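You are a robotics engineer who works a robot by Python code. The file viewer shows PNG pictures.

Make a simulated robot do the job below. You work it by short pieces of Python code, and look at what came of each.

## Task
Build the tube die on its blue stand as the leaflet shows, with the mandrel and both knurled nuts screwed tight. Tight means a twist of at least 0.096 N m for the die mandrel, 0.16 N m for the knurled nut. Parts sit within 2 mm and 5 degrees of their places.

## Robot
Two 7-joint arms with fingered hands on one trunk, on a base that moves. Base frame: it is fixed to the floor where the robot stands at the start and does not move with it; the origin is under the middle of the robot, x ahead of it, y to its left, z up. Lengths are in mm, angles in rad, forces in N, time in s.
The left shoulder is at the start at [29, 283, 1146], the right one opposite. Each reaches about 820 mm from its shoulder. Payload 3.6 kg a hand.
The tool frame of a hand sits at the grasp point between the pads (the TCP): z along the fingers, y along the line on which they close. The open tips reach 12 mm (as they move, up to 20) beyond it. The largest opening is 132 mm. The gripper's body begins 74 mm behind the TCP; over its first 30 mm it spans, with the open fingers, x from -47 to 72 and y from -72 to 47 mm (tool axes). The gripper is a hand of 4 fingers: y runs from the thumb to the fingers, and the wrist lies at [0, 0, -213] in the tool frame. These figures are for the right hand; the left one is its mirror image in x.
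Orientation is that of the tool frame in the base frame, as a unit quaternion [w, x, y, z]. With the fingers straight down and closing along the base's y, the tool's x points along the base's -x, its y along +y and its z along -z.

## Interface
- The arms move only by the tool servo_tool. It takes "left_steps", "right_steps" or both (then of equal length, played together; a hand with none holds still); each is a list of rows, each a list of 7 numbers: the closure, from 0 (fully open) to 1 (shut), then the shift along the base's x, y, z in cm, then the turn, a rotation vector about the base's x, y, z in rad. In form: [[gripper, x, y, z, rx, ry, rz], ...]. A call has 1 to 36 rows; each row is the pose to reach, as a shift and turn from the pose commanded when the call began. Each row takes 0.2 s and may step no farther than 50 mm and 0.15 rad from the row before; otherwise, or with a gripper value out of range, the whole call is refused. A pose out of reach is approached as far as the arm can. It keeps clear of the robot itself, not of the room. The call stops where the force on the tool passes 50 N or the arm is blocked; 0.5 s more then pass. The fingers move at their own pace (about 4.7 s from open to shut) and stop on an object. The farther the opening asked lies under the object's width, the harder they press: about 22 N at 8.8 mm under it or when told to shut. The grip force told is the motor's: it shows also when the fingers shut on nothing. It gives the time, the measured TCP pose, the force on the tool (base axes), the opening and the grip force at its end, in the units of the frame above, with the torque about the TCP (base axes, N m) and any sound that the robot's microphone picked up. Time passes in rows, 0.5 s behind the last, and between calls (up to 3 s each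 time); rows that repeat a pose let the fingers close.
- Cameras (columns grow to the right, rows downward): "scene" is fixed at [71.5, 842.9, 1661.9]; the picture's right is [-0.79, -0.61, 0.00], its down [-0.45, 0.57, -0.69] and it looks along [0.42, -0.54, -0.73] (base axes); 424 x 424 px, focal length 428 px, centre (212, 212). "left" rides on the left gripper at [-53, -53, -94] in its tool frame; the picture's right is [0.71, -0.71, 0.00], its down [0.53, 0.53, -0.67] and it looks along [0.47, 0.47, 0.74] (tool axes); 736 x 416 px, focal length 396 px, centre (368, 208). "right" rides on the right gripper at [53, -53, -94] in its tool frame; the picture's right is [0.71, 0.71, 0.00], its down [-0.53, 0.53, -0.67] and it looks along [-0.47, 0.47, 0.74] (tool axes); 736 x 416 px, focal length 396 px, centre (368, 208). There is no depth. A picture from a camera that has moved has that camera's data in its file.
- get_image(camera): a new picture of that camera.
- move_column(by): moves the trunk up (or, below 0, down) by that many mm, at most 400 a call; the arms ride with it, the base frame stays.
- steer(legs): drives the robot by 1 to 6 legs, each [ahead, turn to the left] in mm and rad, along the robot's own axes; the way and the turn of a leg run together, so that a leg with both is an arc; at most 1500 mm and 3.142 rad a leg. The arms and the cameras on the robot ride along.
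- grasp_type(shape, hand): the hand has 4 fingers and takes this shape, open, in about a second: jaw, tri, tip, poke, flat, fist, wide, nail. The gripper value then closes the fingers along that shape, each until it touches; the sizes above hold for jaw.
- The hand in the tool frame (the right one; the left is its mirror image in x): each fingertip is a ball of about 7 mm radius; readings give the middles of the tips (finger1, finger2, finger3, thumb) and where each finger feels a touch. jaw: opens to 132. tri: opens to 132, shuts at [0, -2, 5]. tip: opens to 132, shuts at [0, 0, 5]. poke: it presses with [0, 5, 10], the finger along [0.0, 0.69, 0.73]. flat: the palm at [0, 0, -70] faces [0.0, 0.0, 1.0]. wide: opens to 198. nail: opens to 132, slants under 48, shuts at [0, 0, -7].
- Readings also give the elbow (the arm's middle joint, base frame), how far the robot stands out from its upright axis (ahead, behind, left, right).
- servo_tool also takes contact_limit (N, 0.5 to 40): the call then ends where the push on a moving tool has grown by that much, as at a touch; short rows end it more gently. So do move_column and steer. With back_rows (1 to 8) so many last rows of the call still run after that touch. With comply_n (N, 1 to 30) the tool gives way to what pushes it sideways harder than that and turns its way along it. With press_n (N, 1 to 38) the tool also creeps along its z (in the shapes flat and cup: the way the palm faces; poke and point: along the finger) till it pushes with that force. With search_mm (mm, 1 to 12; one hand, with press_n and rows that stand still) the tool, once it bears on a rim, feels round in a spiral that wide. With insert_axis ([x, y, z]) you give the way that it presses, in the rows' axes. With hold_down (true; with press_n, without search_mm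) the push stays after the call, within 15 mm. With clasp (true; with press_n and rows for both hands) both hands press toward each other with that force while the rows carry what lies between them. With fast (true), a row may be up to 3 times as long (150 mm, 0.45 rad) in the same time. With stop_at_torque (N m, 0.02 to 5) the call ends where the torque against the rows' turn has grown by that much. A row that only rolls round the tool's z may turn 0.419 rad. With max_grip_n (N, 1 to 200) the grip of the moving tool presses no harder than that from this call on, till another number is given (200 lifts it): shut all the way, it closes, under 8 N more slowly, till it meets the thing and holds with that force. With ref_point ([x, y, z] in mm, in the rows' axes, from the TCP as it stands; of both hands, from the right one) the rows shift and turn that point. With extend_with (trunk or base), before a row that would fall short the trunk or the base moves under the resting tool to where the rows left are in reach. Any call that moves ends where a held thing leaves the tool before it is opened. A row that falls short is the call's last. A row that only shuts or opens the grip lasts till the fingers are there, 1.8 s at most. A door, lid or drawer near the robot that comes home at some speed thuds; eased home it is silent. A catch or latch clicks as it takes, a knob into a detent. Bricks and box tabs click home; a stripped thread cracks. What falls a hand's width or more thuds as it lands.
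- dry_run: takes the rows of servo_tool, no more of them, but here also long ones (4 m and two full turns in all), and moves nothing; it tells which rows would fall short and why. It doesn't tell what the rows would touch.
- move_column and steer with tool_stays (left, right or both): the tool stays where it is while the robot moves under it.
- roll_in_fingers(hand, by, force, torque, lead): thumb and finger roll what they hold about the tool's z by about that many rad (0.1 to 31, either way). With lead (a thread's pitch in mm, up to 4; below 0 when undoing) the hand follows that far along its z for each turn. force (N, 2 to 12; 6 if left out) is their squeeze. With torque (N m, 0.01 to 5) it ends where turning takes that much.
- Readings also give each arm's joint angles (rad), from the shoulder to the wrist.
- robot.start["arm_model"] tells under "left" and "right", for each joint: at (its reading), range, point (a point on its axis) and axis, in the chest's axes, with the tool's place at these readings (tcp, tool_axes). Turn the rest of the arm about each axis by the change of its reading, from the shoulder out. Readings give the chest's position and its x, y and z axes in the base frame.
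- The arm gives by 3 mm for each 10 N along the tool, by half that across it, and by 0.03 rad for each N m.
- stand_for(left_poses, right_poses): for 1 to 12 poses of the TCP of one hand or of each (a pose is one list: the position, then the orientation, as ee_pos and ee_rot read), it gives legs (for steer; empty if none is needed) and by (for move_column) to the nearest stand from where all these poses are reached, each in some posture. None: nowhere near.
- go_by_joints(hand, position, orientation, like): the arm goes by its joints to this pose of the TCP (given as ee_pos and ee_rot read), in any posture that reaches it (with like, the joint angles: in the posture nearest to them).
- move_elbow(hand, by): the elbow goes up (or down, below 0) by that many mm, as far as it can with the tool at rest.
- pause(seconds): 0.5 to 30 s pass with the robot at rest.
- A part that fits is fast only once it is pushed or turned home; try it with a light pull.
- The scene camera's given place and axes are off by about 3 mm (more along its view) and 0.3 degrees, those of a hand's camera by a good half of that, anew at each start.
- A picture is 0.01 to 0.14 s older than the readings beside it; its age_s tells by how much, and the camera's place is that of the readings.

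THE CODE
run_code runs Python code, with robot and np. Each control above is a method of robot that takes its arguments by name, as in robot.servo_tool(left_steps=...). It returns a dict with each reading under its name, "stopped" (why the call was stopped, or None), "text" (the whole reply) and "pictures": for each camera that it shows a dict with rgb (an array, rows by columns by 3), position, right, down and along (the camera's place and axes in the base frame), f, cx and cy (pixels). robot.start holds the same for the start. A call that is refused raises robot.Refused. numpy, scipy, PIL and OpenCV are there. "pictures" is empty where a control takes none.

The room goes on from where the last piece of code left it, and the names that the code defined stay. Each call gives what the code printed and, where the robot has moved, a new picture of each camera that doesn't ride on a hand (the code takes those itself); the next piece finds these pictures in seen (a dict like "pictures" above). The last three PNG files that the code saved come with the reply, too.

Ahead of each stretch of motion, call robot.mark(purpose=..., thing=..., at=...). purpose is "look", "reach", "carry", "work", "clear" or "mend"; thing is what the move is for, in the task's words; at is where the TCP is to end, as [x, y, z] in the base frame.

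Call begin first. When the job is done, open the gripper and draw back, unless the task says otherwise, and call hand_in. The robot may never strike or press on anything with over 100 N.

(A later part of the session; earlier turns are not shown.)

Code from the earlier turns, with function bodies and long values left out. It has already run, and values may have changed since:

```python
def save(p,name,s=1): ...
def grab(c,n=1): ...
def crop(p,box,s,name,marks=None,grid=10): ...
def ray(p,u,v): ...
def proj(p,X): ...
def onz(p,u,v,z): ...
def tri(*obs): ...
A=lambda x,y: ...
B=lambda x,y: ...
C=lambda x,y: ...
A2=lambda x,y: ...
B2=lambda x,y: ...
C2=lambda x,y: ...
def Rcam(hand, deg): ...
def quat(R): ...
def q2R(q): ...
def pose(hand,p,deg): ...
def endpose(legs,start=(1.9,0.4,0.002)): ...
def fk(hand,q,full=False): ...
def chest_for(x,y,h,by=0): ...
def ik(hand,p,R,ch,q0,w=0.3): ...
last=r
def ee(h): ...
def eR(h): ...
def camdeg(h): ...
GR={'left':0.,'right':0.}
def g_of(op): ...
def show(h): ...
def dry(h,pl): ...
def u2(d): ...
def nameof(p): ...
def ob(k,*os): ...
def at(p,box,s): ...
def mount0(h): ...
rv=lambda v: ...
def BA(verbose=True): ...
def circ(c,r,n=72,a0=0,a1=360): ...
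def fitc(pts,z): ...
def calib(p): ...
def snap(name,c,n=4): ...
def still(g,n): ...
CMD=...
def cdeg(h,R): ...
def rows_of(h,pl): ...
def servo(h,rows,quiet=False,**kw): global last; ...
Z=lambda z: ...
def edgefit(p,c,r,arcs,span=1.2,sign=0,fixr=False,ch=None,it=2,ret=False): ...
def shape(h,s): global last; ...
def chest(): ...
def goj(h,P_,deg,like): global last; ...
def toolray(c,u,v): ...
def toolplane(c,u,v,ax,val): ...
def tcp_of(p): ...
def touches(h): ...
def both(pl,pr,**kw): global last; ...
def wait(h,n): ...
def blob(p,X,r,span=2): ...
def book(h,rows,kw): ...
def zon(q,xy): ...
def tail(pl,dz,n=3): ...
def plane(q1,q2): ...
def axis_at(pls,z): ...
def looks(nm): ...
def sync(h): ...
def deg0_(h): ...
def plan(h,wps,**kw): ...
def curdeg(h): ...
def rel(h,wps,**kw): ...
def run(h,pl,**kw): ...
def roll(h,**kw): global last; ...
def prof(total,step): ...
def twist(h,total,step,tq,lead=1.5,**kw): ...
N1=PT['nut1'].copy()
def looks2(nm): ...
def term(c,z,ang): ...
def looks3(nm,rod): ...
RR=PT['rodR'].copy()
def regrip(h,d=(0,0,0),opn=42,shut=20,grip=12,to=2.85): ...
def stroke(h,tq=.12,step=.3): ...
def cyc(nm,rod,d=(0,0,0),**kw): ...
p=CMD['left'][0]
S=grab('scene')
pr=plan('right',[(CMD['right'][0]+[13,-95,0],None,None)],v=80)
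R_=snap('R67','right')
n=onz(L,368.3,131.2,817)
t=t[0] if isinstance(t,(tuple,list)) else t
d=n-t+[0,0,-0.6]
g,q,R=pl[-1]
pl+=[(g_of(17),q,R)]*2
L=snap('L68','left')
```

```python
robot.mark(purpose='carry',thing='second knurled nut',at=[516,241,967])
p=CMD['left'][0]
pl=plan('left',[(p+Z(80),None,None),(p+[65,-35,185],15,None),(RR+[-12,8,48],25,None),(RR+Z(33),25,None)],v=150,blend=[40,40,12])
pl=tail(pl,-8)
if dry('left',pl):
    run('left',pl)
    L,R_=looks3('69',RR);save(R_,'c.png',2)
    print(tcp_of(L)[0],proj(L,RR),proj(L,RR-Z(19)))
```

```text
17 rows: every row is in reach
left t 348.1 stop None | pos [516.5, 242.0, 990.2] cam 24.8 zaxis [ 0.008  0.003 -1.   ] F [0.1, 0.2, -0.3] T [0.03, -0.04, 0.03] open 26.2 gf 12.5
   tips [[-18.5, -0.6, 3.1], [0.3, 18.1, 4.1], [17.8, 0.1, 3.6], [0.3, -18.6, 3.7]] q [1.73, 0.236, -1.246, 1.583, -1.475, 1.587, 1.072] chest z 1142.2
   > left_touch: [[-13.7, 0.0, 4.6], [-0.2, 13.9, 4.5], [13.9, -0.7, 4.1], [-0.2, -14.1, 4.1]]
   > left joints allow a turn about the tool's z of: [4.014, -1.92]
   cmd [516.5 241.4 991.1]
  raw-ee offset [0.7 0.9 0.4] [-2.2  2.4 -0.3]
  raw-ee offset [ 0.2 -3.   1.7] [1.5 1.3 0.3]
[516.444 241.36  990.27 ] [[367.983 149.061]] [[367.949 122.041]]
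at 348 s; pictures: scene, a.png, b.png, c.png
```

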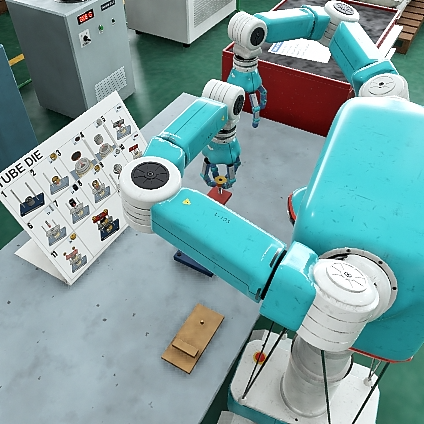

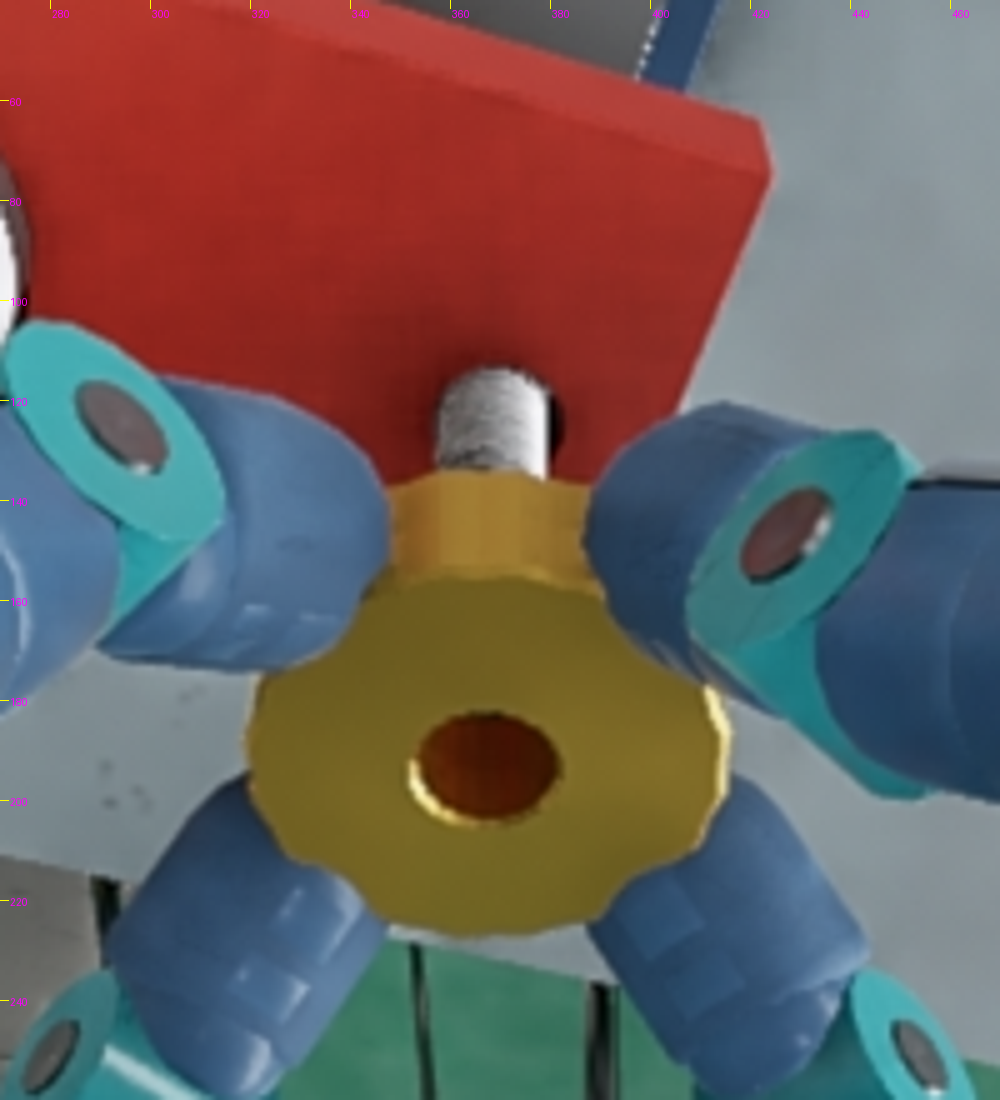

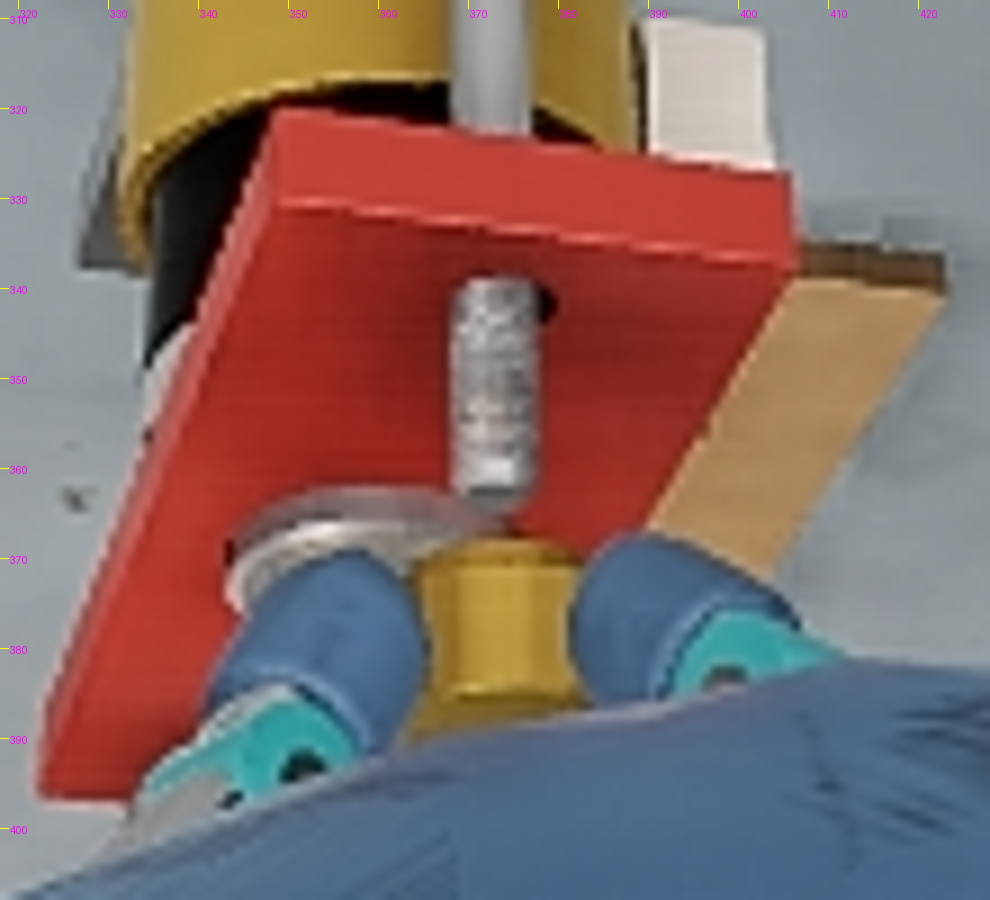

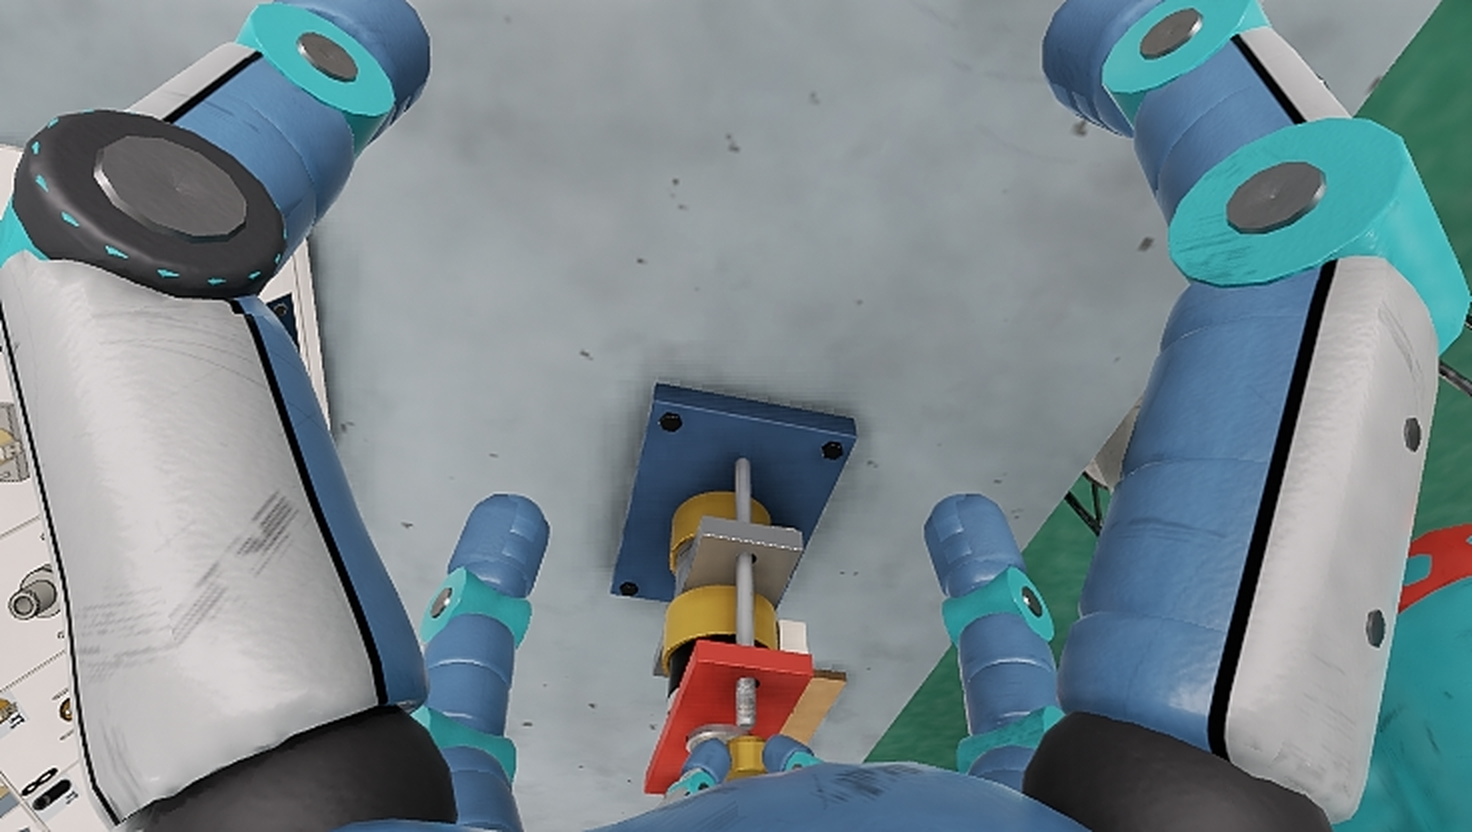

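```python
robot.mark(purpose='carry',thing='second knurled nut',at=[517,241,967])
pl=rel('left',[((.5,-.1,-5),0,None),((.5,-.1,-28),0,None)],v=14,blend=2)
run('left',pl,contact_limit=3.5)
L,R_=looks3('70',RR);print(tcp_of(L)[0])
```

```text
left t 350.9 stop stopped in row 12 (left hand): the force on the tool changed by as much as was asked; the commanded pose now lies on the row's line, as far along as the tool got | pos [516.8, 241.4, 969.4] cam 24.8 zaxis [ 0.008  0.003 -1.   ] F [1.8, -0.8, 0.1] T [-0.03, -0.01, -0.01] open 26.1 gf 12.2
   tips [[-18.5, -0.6, 3.1], [0.3, 18.1, 4.1], [17.8, 0.1, 3.6], [0.3, -18.6, 3.7]] q [1.698, 0.229, -1.278, 1.588, -1.508, 1.555, 1.075] chest z 1142.2
   > left_touch: [[-14.4, -0.7, 4.0], [-0.3, 13.5, 4.2], [14.6, -0.2, 3.6], [0.8, -13.2, 3.8]]
   > left joints allow a turn about the tool's z of: [4.014, -1.92]
   > stopped in row 12 (left hand): the force on the tool changed by as much as was asked; the commanded pose now lies on the row's line, as far along as the tool got
   cmd [516.7 241.2 969.8]
  raw-ee offset [-0.4  1.   1.2] [-1.1  0.9  0.3]
  raw-ee offset [ 0.2 -2.8  1.9] [-0.2  0.5  0.4]
[516.277 240.842 969.796]
at 351 s; pictures: scene, a.png, b.png
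```

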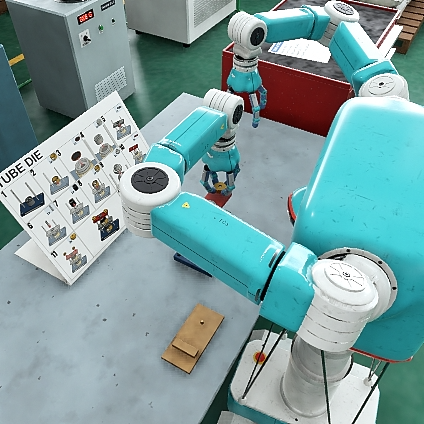

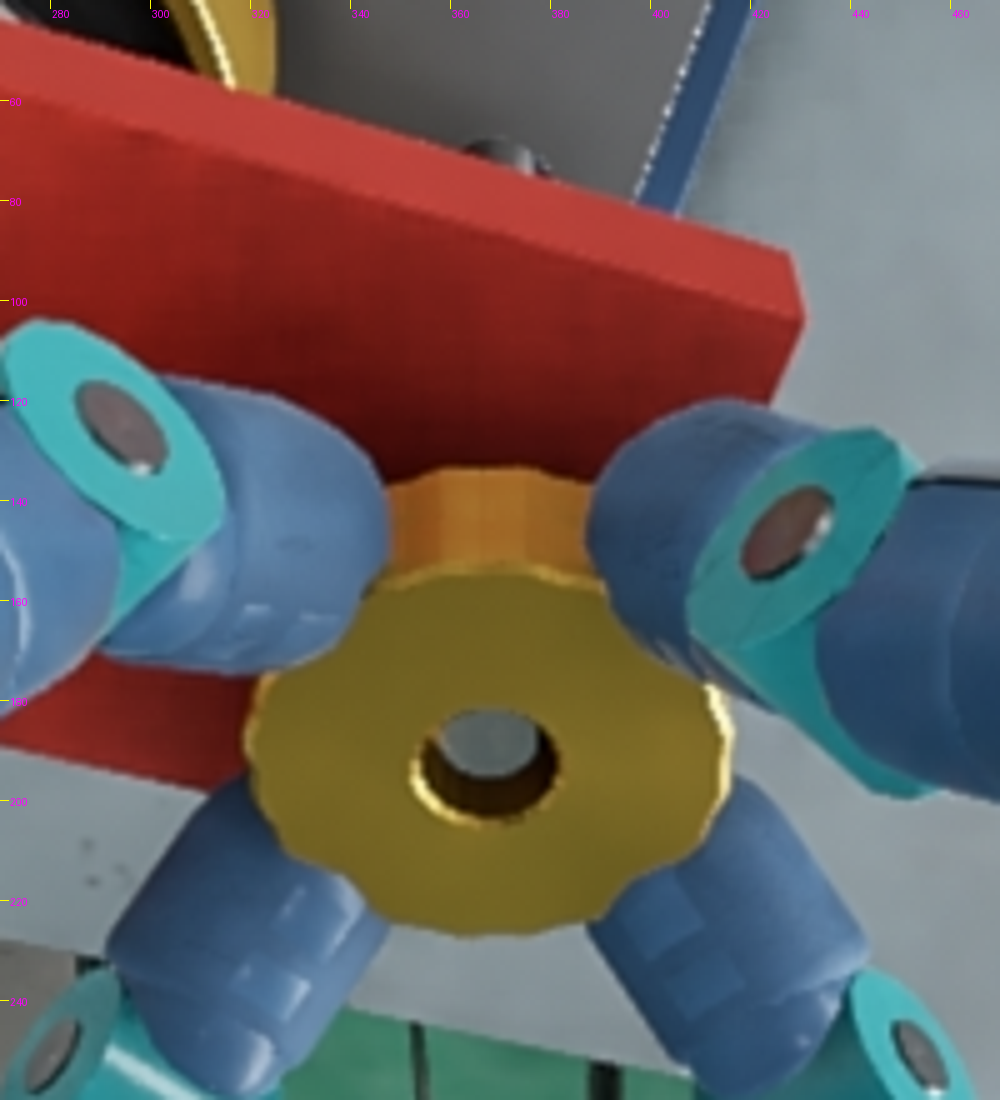

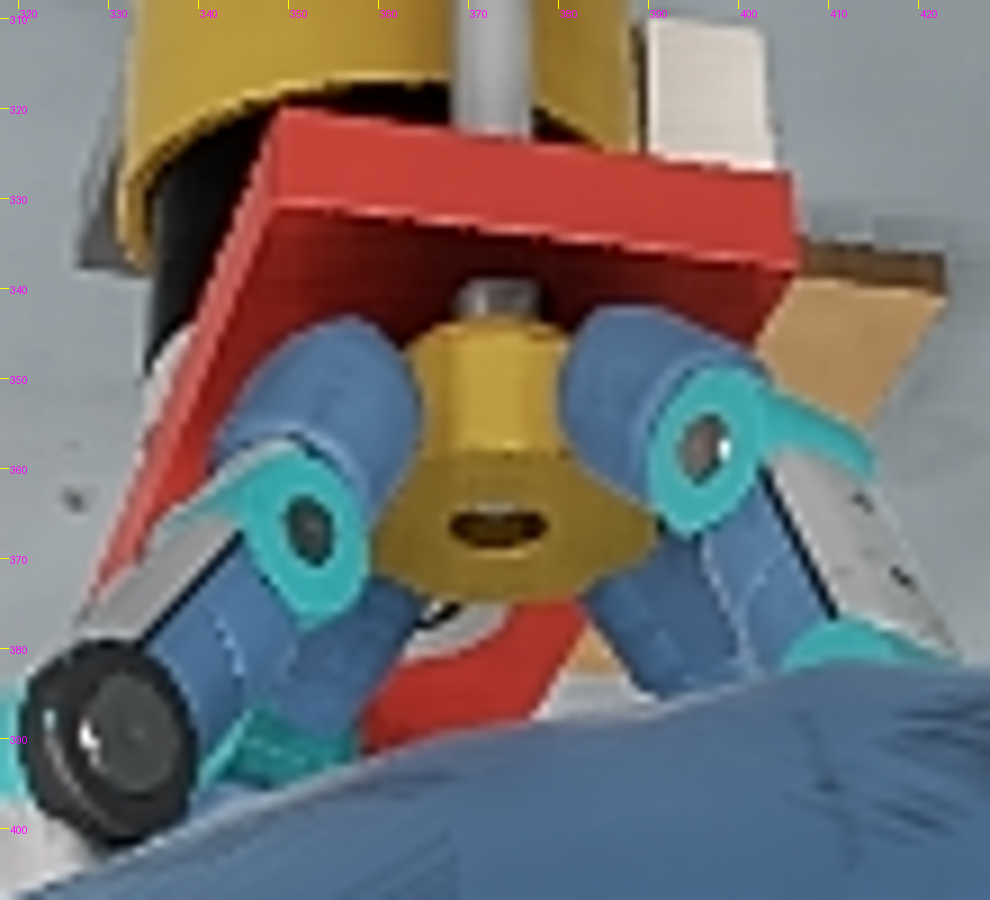

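```python
robot.mark(purpose='work',thing='second knurled nut',at=[517,241,968])
twist('left',last['left_joint angles'][6]+2.86,.25,.15,press_n=3)
L,R_=looks3('71',RR);print(tcp_of(L)[0])
```

```text
left t 355.0 stop None | pos [516.3, 241.9, 969.4] cam 159.0 zaxis [-0.006 -0.001 -1.   ] F [-0.6, 0.8, 3.8] T [-0.01, -0.03, 0.02] open 26.5 gf 12.0
   tips [[-18.5, -0.6, 3.1], [0.3, 18.1, 4.1], [17.8, 0.1, 3.6], [0.3, -18.6, 3.7]] q [1.663, 0.215, -1.244, 1.576, -1.531, 1.593, -2.873] chest z 1142.3
   > left_touch: [[-14.6, -0.6, 3.9], [0.2, 14.6, 5.2], [14.5, -0.1, 3.9], [-0.3, -14.2, 4.4]]
   > left joints allow a turn about the tool's z of: [0.0, -5.934]
   cmd [516.6 242.3 968.6]
  raw-ee offset [ 0.3  2.  -1.2] [-1.   0.8  2.8]
  raw-ee offset [ 0.3 -3.   1.7] [1.4 1.  0.4]
[518.657 242.158 968.526]
at 355 s; pictures: scene, a.png, b.png
```

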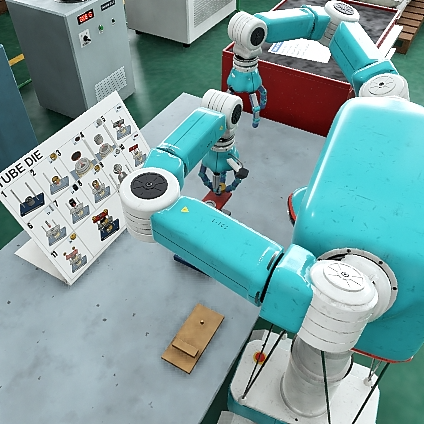

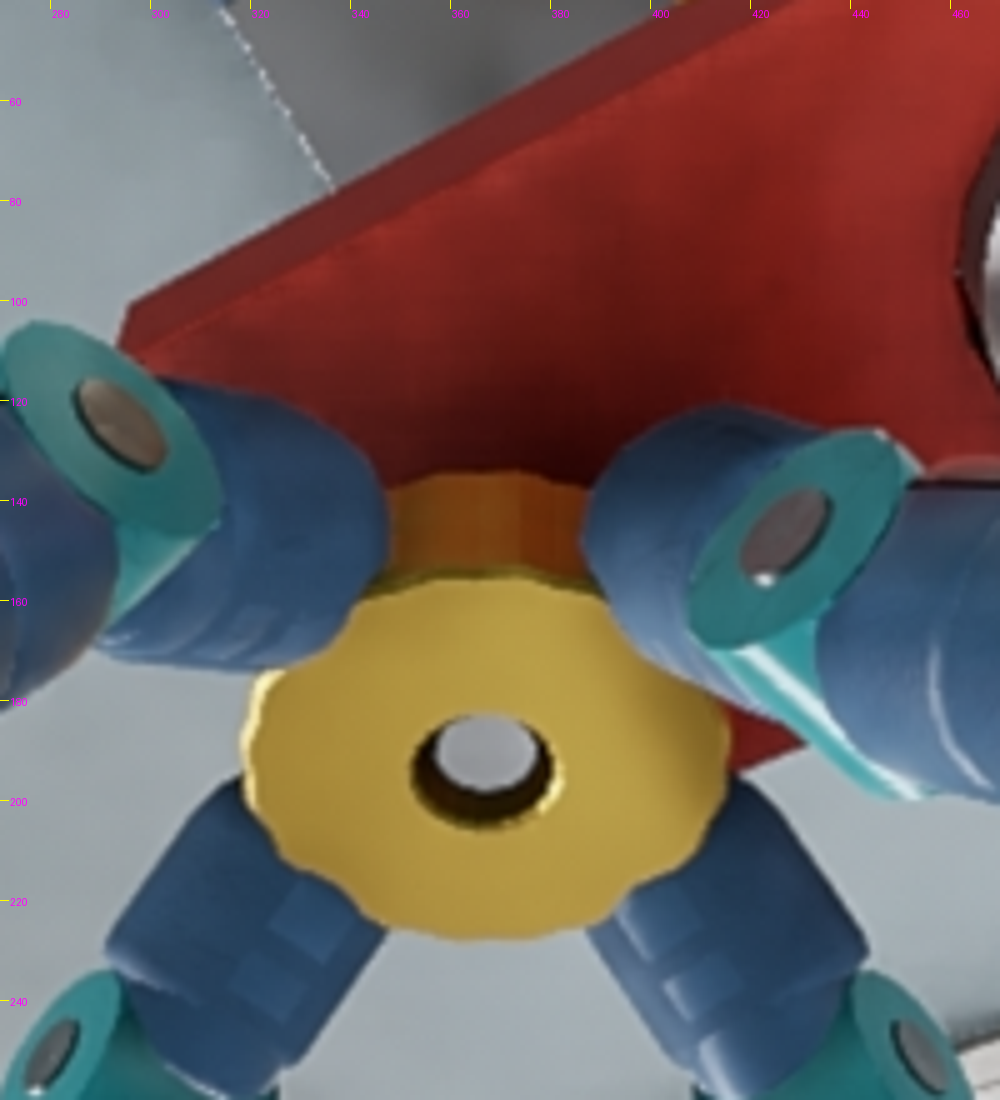

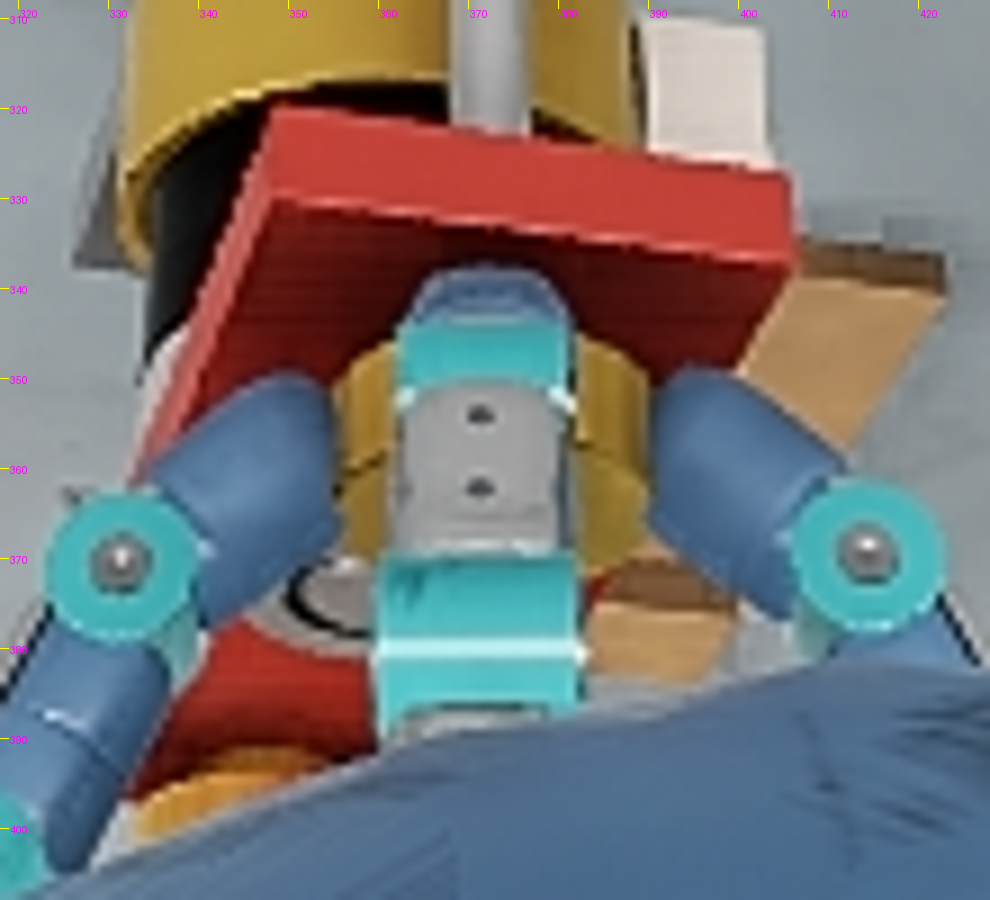

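```python
robot.mark(purpose='work',thing='second knurled nut',at=[517,241,966])
cyc('72',RR,d=(0,0,1.3))
```

```text
regrip [516.4, 242.1, 969.5] [0.0, 0.1, -0.3] 11.9 [[-13.6, 0.1, 5.4], [0.4, 14.1, 4.7], [13.8, -0.1, 6.0], [-0.2, -14.1, 5.1]]
left t 366.8 stop None | pos [517.2, 241.8, 966.6] cam 158.7 zaxis [-0.004  0.001 -1.   ] F [-2.2, -1.3, -0.2] T [0.02, -0.02, 0.04] open 22.5 gf 11.2
   tips [[-17.3, 0.2, 5.1], [0.2, 17.4, 5.1], [18.0, 0.3, 5.3], [-0.1, -16.9, 4.4]] q [1.67, 0.218, -1.257, 1.58, -1.527, 1.58, -2.878] chest z 1142.4
   > left_touch: [[-13.2, -0.6, 4.6], [-0.2, 14.6, 4.3], [13.3, -0.8, 5.0], [0.0, -13.6, 5.2]]
   > left joints allow a turn about the tool's z of: [0.0, -5.934]
   cmd [516.5 242.2 968.4]
  raw-ee offset [-1.9  0.7  0.8] [-1.4  0.2  0.9]
  raw-ee offset [ 0.2 -3.   1.6] [1.5 1.2 0.3]
at 367 s; pictures: scene, a.png, b.png, c.png
```

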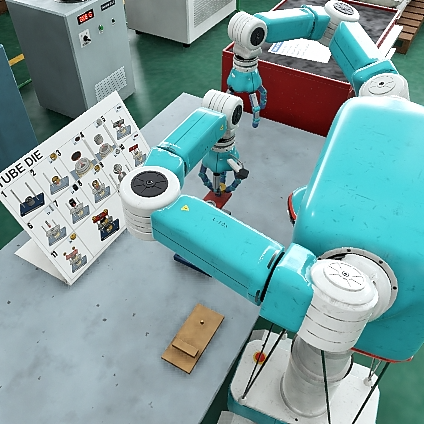

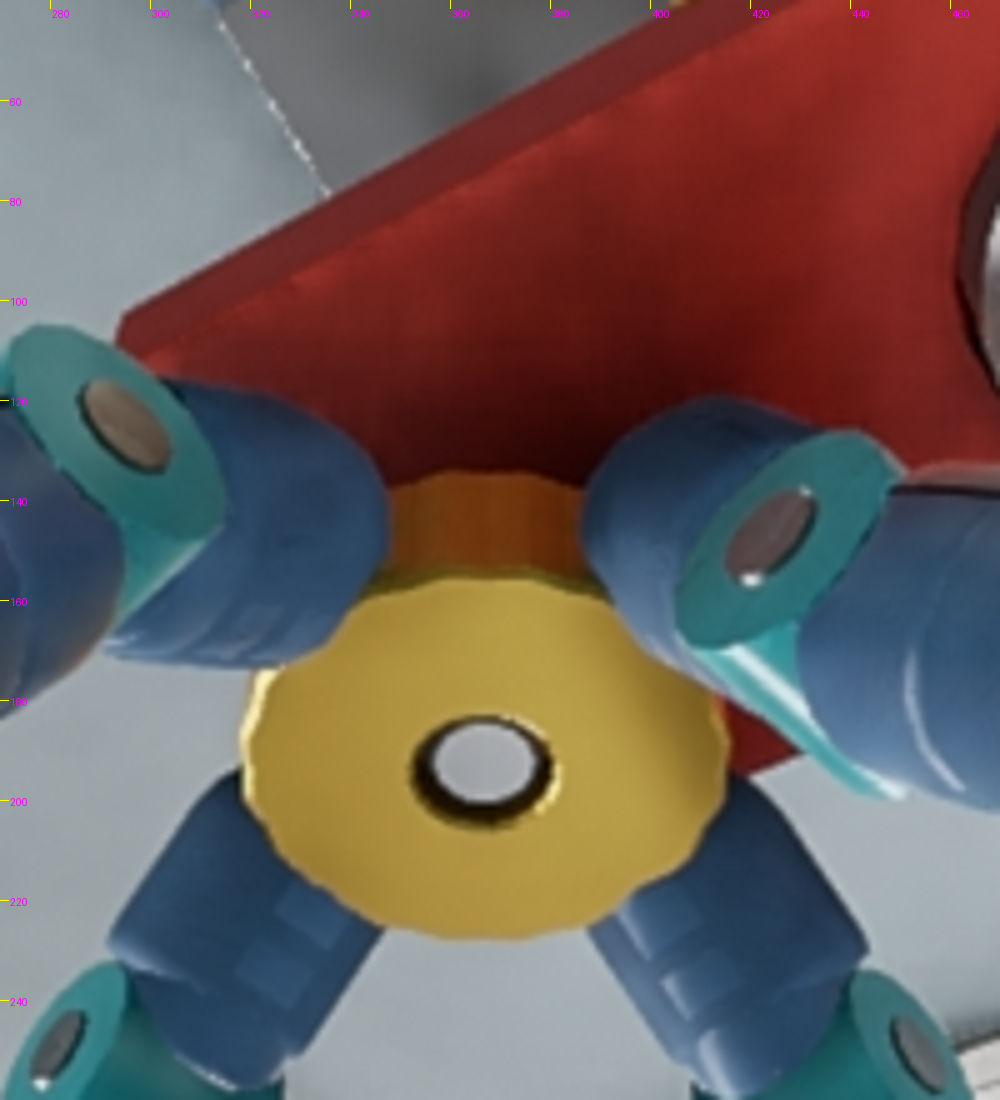

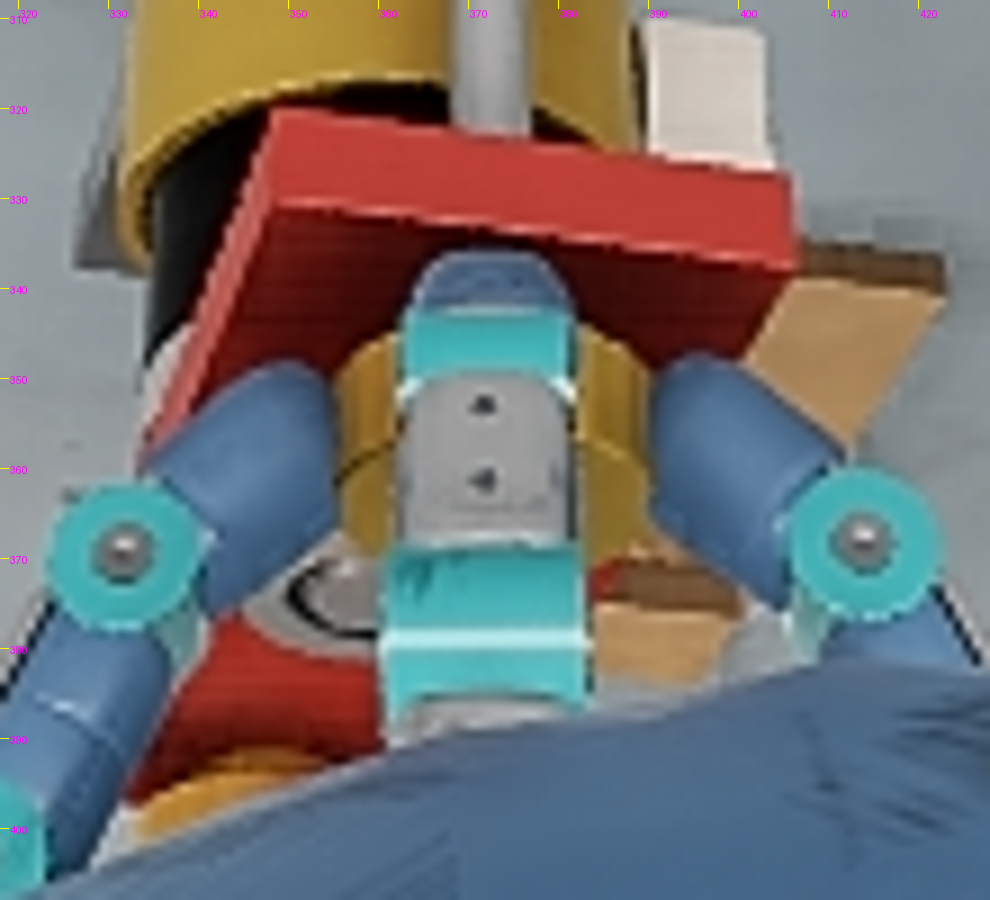

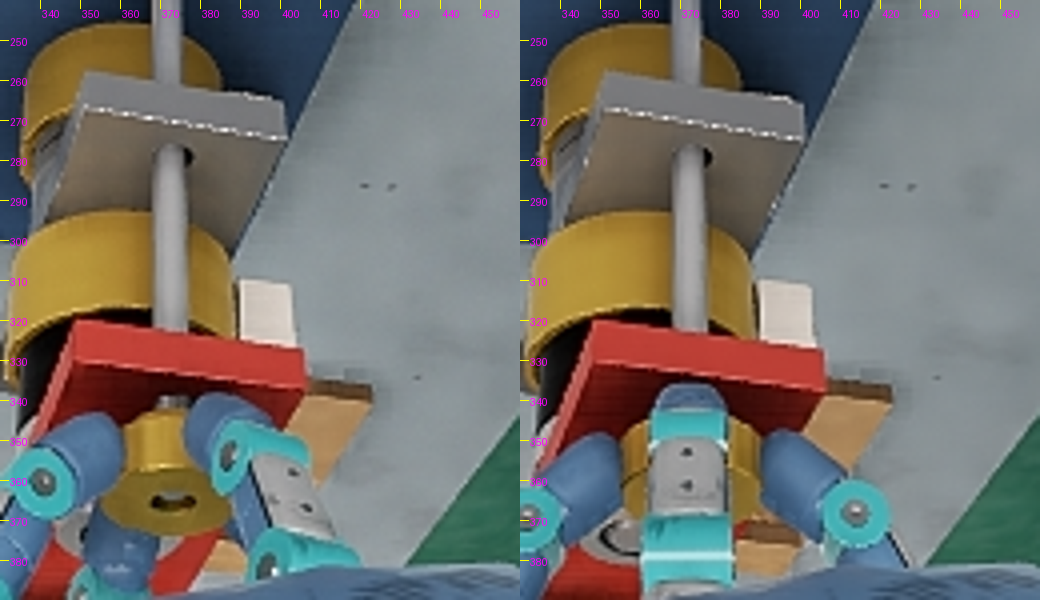

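```python
robot.mark(purpose='work',thing='second knurled nut',at=[517,241,965])
cyc('73',RR,d=(0,0,-0.5))
```

```text
regrip [515.8, 242.3, 965.2] [1.7, -1.0, -2.1] 12.7 [[-14.1, 1.2, 4.0], [0.7, 14.8, 5.0], [14.9, -1.2, 5.2], [-0.9, -14.2, 5.5]]
left t 378.2 stop None | pos [515.5, 242.1, 964.5] cam 158.8 zaxis [-0.003  0.004 -1.   ] F [1.8, -2.3, -0.1] T [-0.01, 0.02, 0.03] open 26.2 gf 9.1
   tips [[-18.6, -0.3, 4.5], [0.4, 18.7, 4.5], [18.8, -0.6, 4.7], [-0.2, -17.9, 4.8]] q [1.67, 0.216, -1.258, 1.585, -1.531, 1.581, -2.871] chest z 1142.4
   > left_touch: [[-13.9, 0.9, 4.4], [0.4, 14.2, 5.5], [14.7, -0.9, 4.9], [-1.2, -14.8, 4.6]]
   > left joints allow a turn about the tool's z of: [0.0, -5.934]
   cmd [516.5 242.2 966.5]
  raw-ee offset [-1.1  1.4  0.1] [-1.6 -1.7  0.7]
  raw-ee offset [ 0.2 -2.9  1.9] [-0.   0.5  0.3]
at 378 s; pictures: scene, a.png, b.png, c.png
```

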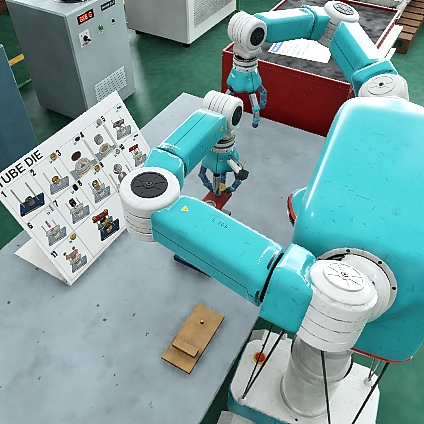

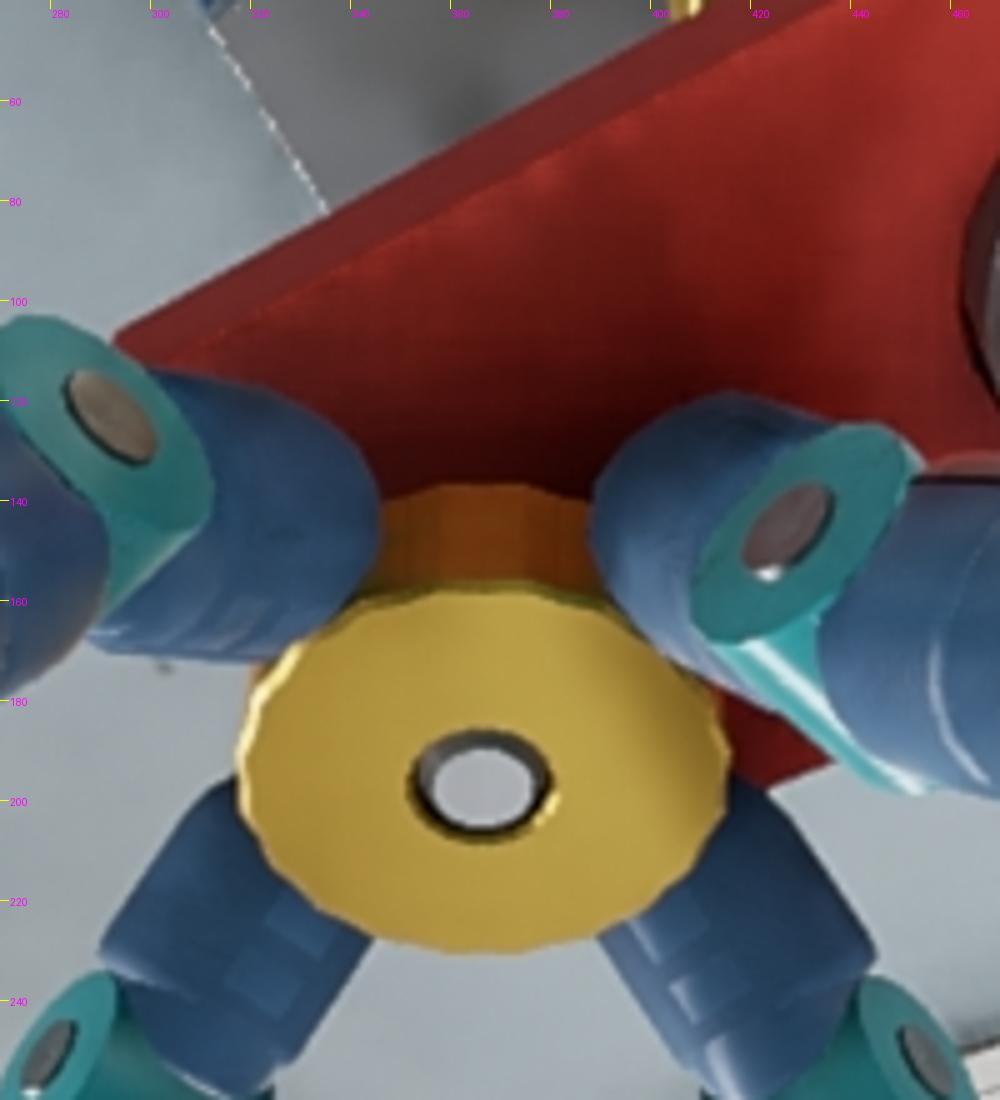

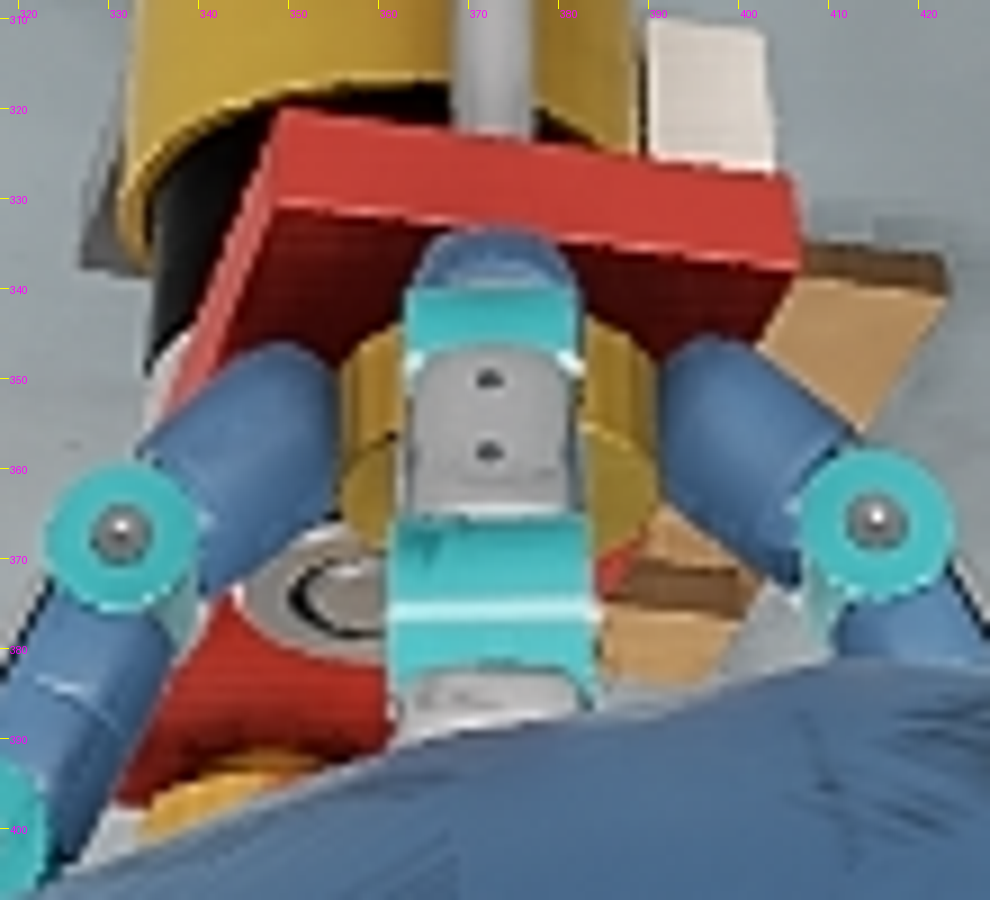

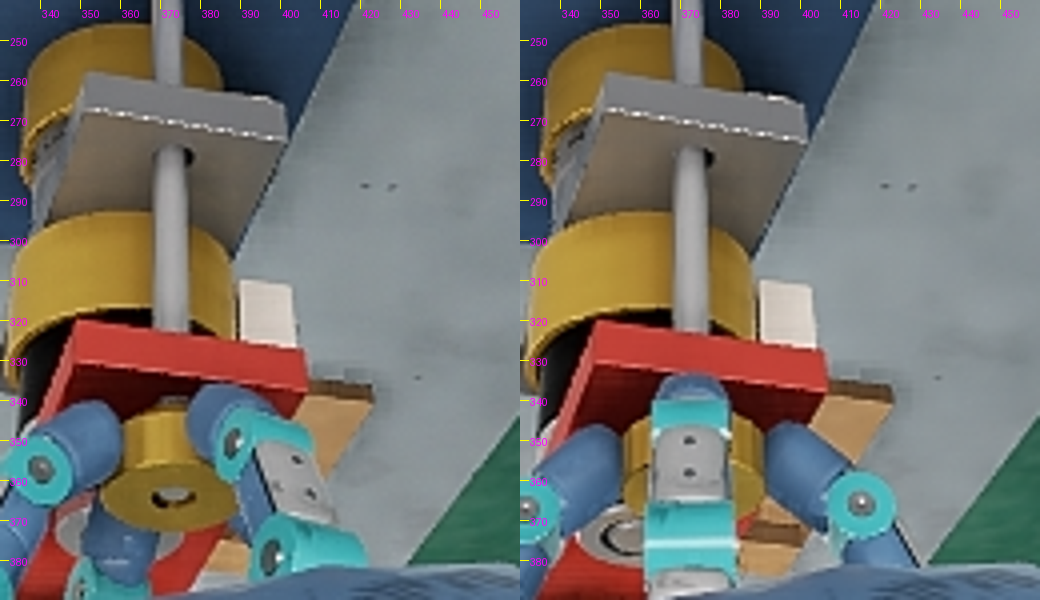

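```python
robot.mark(purpose='work',thing='second knurled nut',at=[517,241,964])
cyc('74',RR,d=(0.2,-0.3,0.5))
```

```text
regrip [516.5, 242.5, 964.7] [0.8, 0.6, -0.3] 12.2 [[-15.0, -1.6, 3.8], [-0.5, 13.4, 3.7], [14.8, 0.4, 4.2], [1.4, -15.4, 3.7]]
left t 389.1 stop None | pos [517.0, 241.8, 964.5] cam 159.0 zaxis [-0.004 -0.001 -1.   ] F [2.1, -2.2, -0.4] T [0.01, -0.01, 0.03] open 29.6 gf 12.1
   tips [[-19.1, 0.0, 4.0], [-0.1, 18.1, 4.1], [18.9, -0.1, 4.2], [-0.2, -19.1, 4.2]] q [1.67, 0.218, -1.262, 1.581, -1.529, 1.574, -2.869] chest z 1143.6
   > left_touch: [[-14.7, -1.1, 3.9], [-0.1, 15.1, 3.5], [15.4, 1.0, 4.2], [0.6, -15.2, 3.6]]
   > left joints allow a turn about the tool's z of: [0.0, -5.934]
   cmd [516.7 242.1 965. ]
  raw-ee offset [-2.2  1.1 -0.4] [-1.5 -1.9  2.2]
  raw-ee offset [ 0.3 -3.   1.7] [1.6 1.5 0.3]
at 389 s; pictures: scene, a.png, b.png, c.png
```

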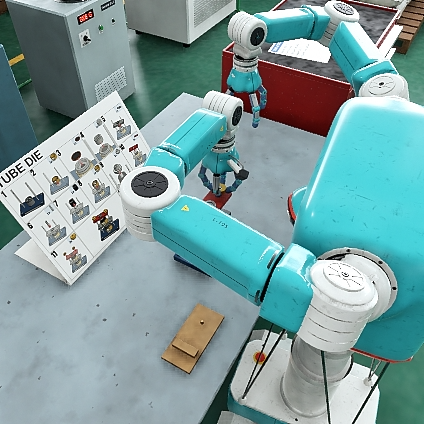

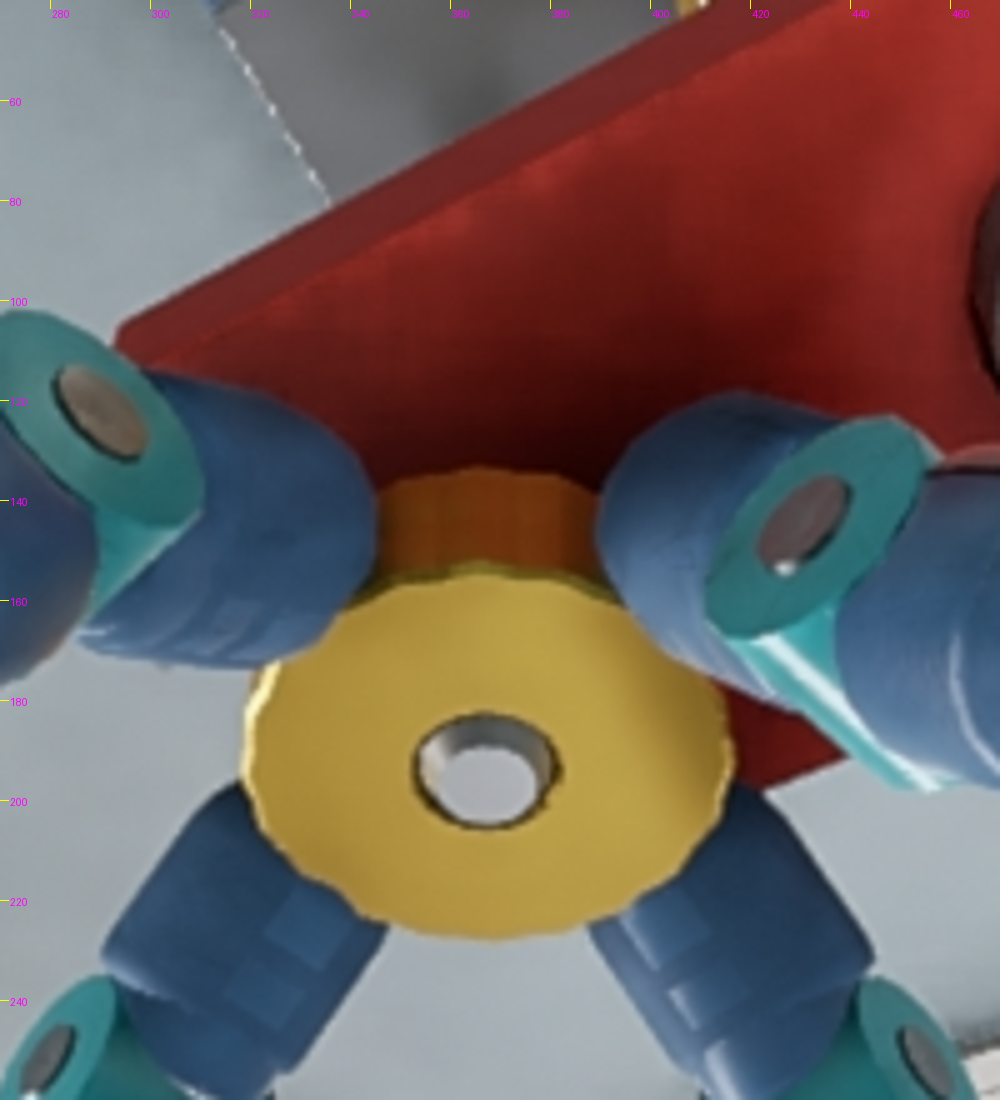

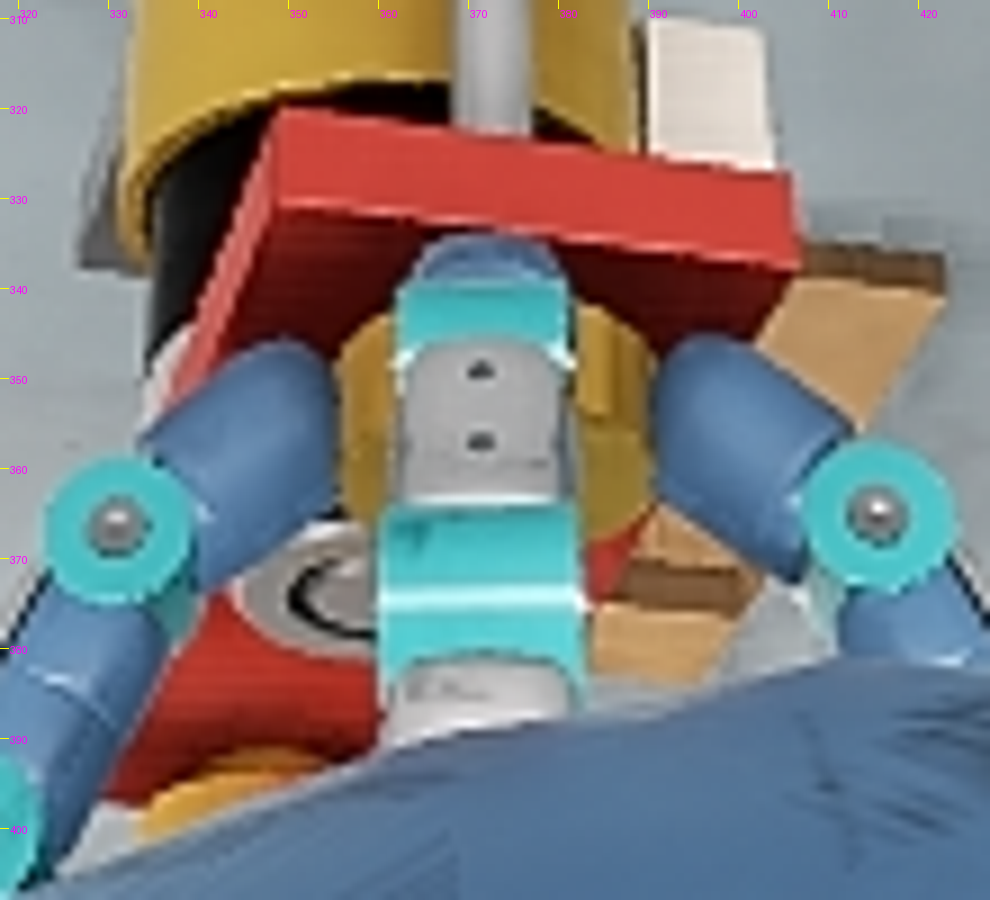

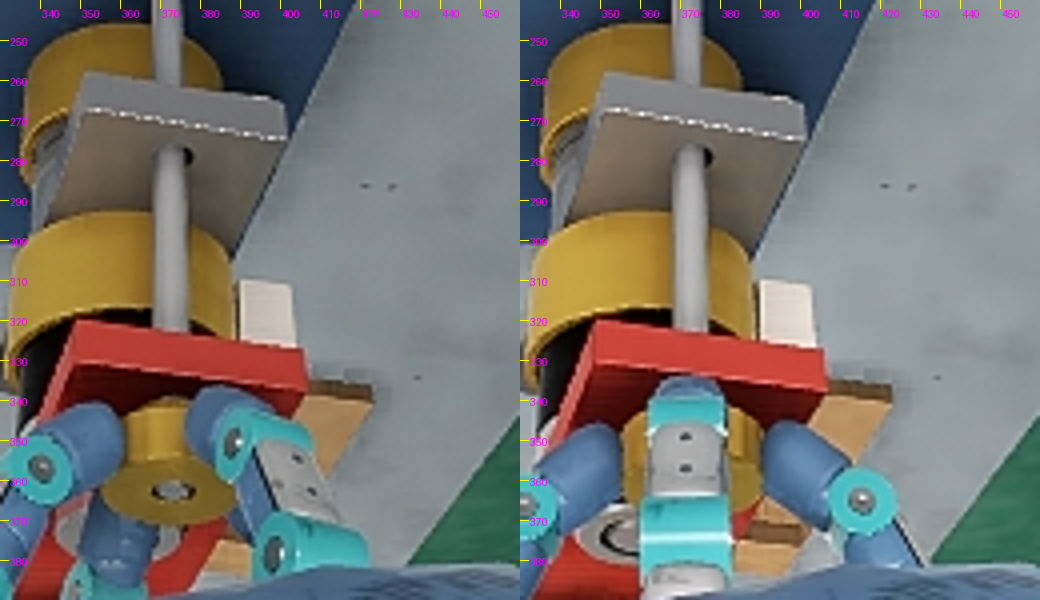

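```python
robot.mark(purpose='work',thing='second knurled nut',at=[517,241,963])
regrip('left',d=(0.2,-0.2,-0.7),shut=16,grip=20)
if len(touches('left'))==4 and not last['stopped']:
    xs=np.cumsum([.1,.2,.3,.3,.3,.25,.2,.15,.1]+[.06]*27);g=GR['left']
    servo('left',[[g,0,0,float(-x/2/np.pi*.15),0,0,float(-x)] for x in xs],stop_at_torque=.22)
L,R_=looks3('75',RR)
```

```text
regrip [515.7, 241.1, 964.3] [0.1, -0.6, -0.5] 19.8 [[-14.2, -0.2, 4.3], [-0.3, 14.5, 4.1], [14.1, 0.2, 3.8], [-0.5, -13.5, 4.4]]
left t 402.6 stop None | pos [516.2, 241.9, 963.4] cam -74.7 zaxis [-0.002 -0.006 -1.   ] F [0.3, 0.8, -1.1] T [0.02, 0.03, 0.07] open 26.7 gf 19.6
   tips [[-16.4, 0.2, 3.1], [0.0, 17.8, 3.6], [18.6, -0.6, 4.5], [0.2, -17.9, 4.3]] q [1.684, 0.225, -1.286, 1.585, -1.513, 1.545, -0.668] chest z 1144.1
   > left_touch: [[-14.2, 0.2, 3.0], [0.0, 14.2, 4.8], [13.5, 0.0, 4.0], [-0.4, -13.2, 4.9]]
   > left joints allow a turn about the tool's z of: [2.269, -3.665]
   cmd [516.4 241.7 963.4]
  raw-ee offset [ 0.3  0.1 -1. ] [ 3.6  0.2 -0.8]
  raw-ee offset [ 0.3 -3.   1.7] [1.2 1.5 0.4]
at 403 s; pictures: scene, a.png, b.png
```

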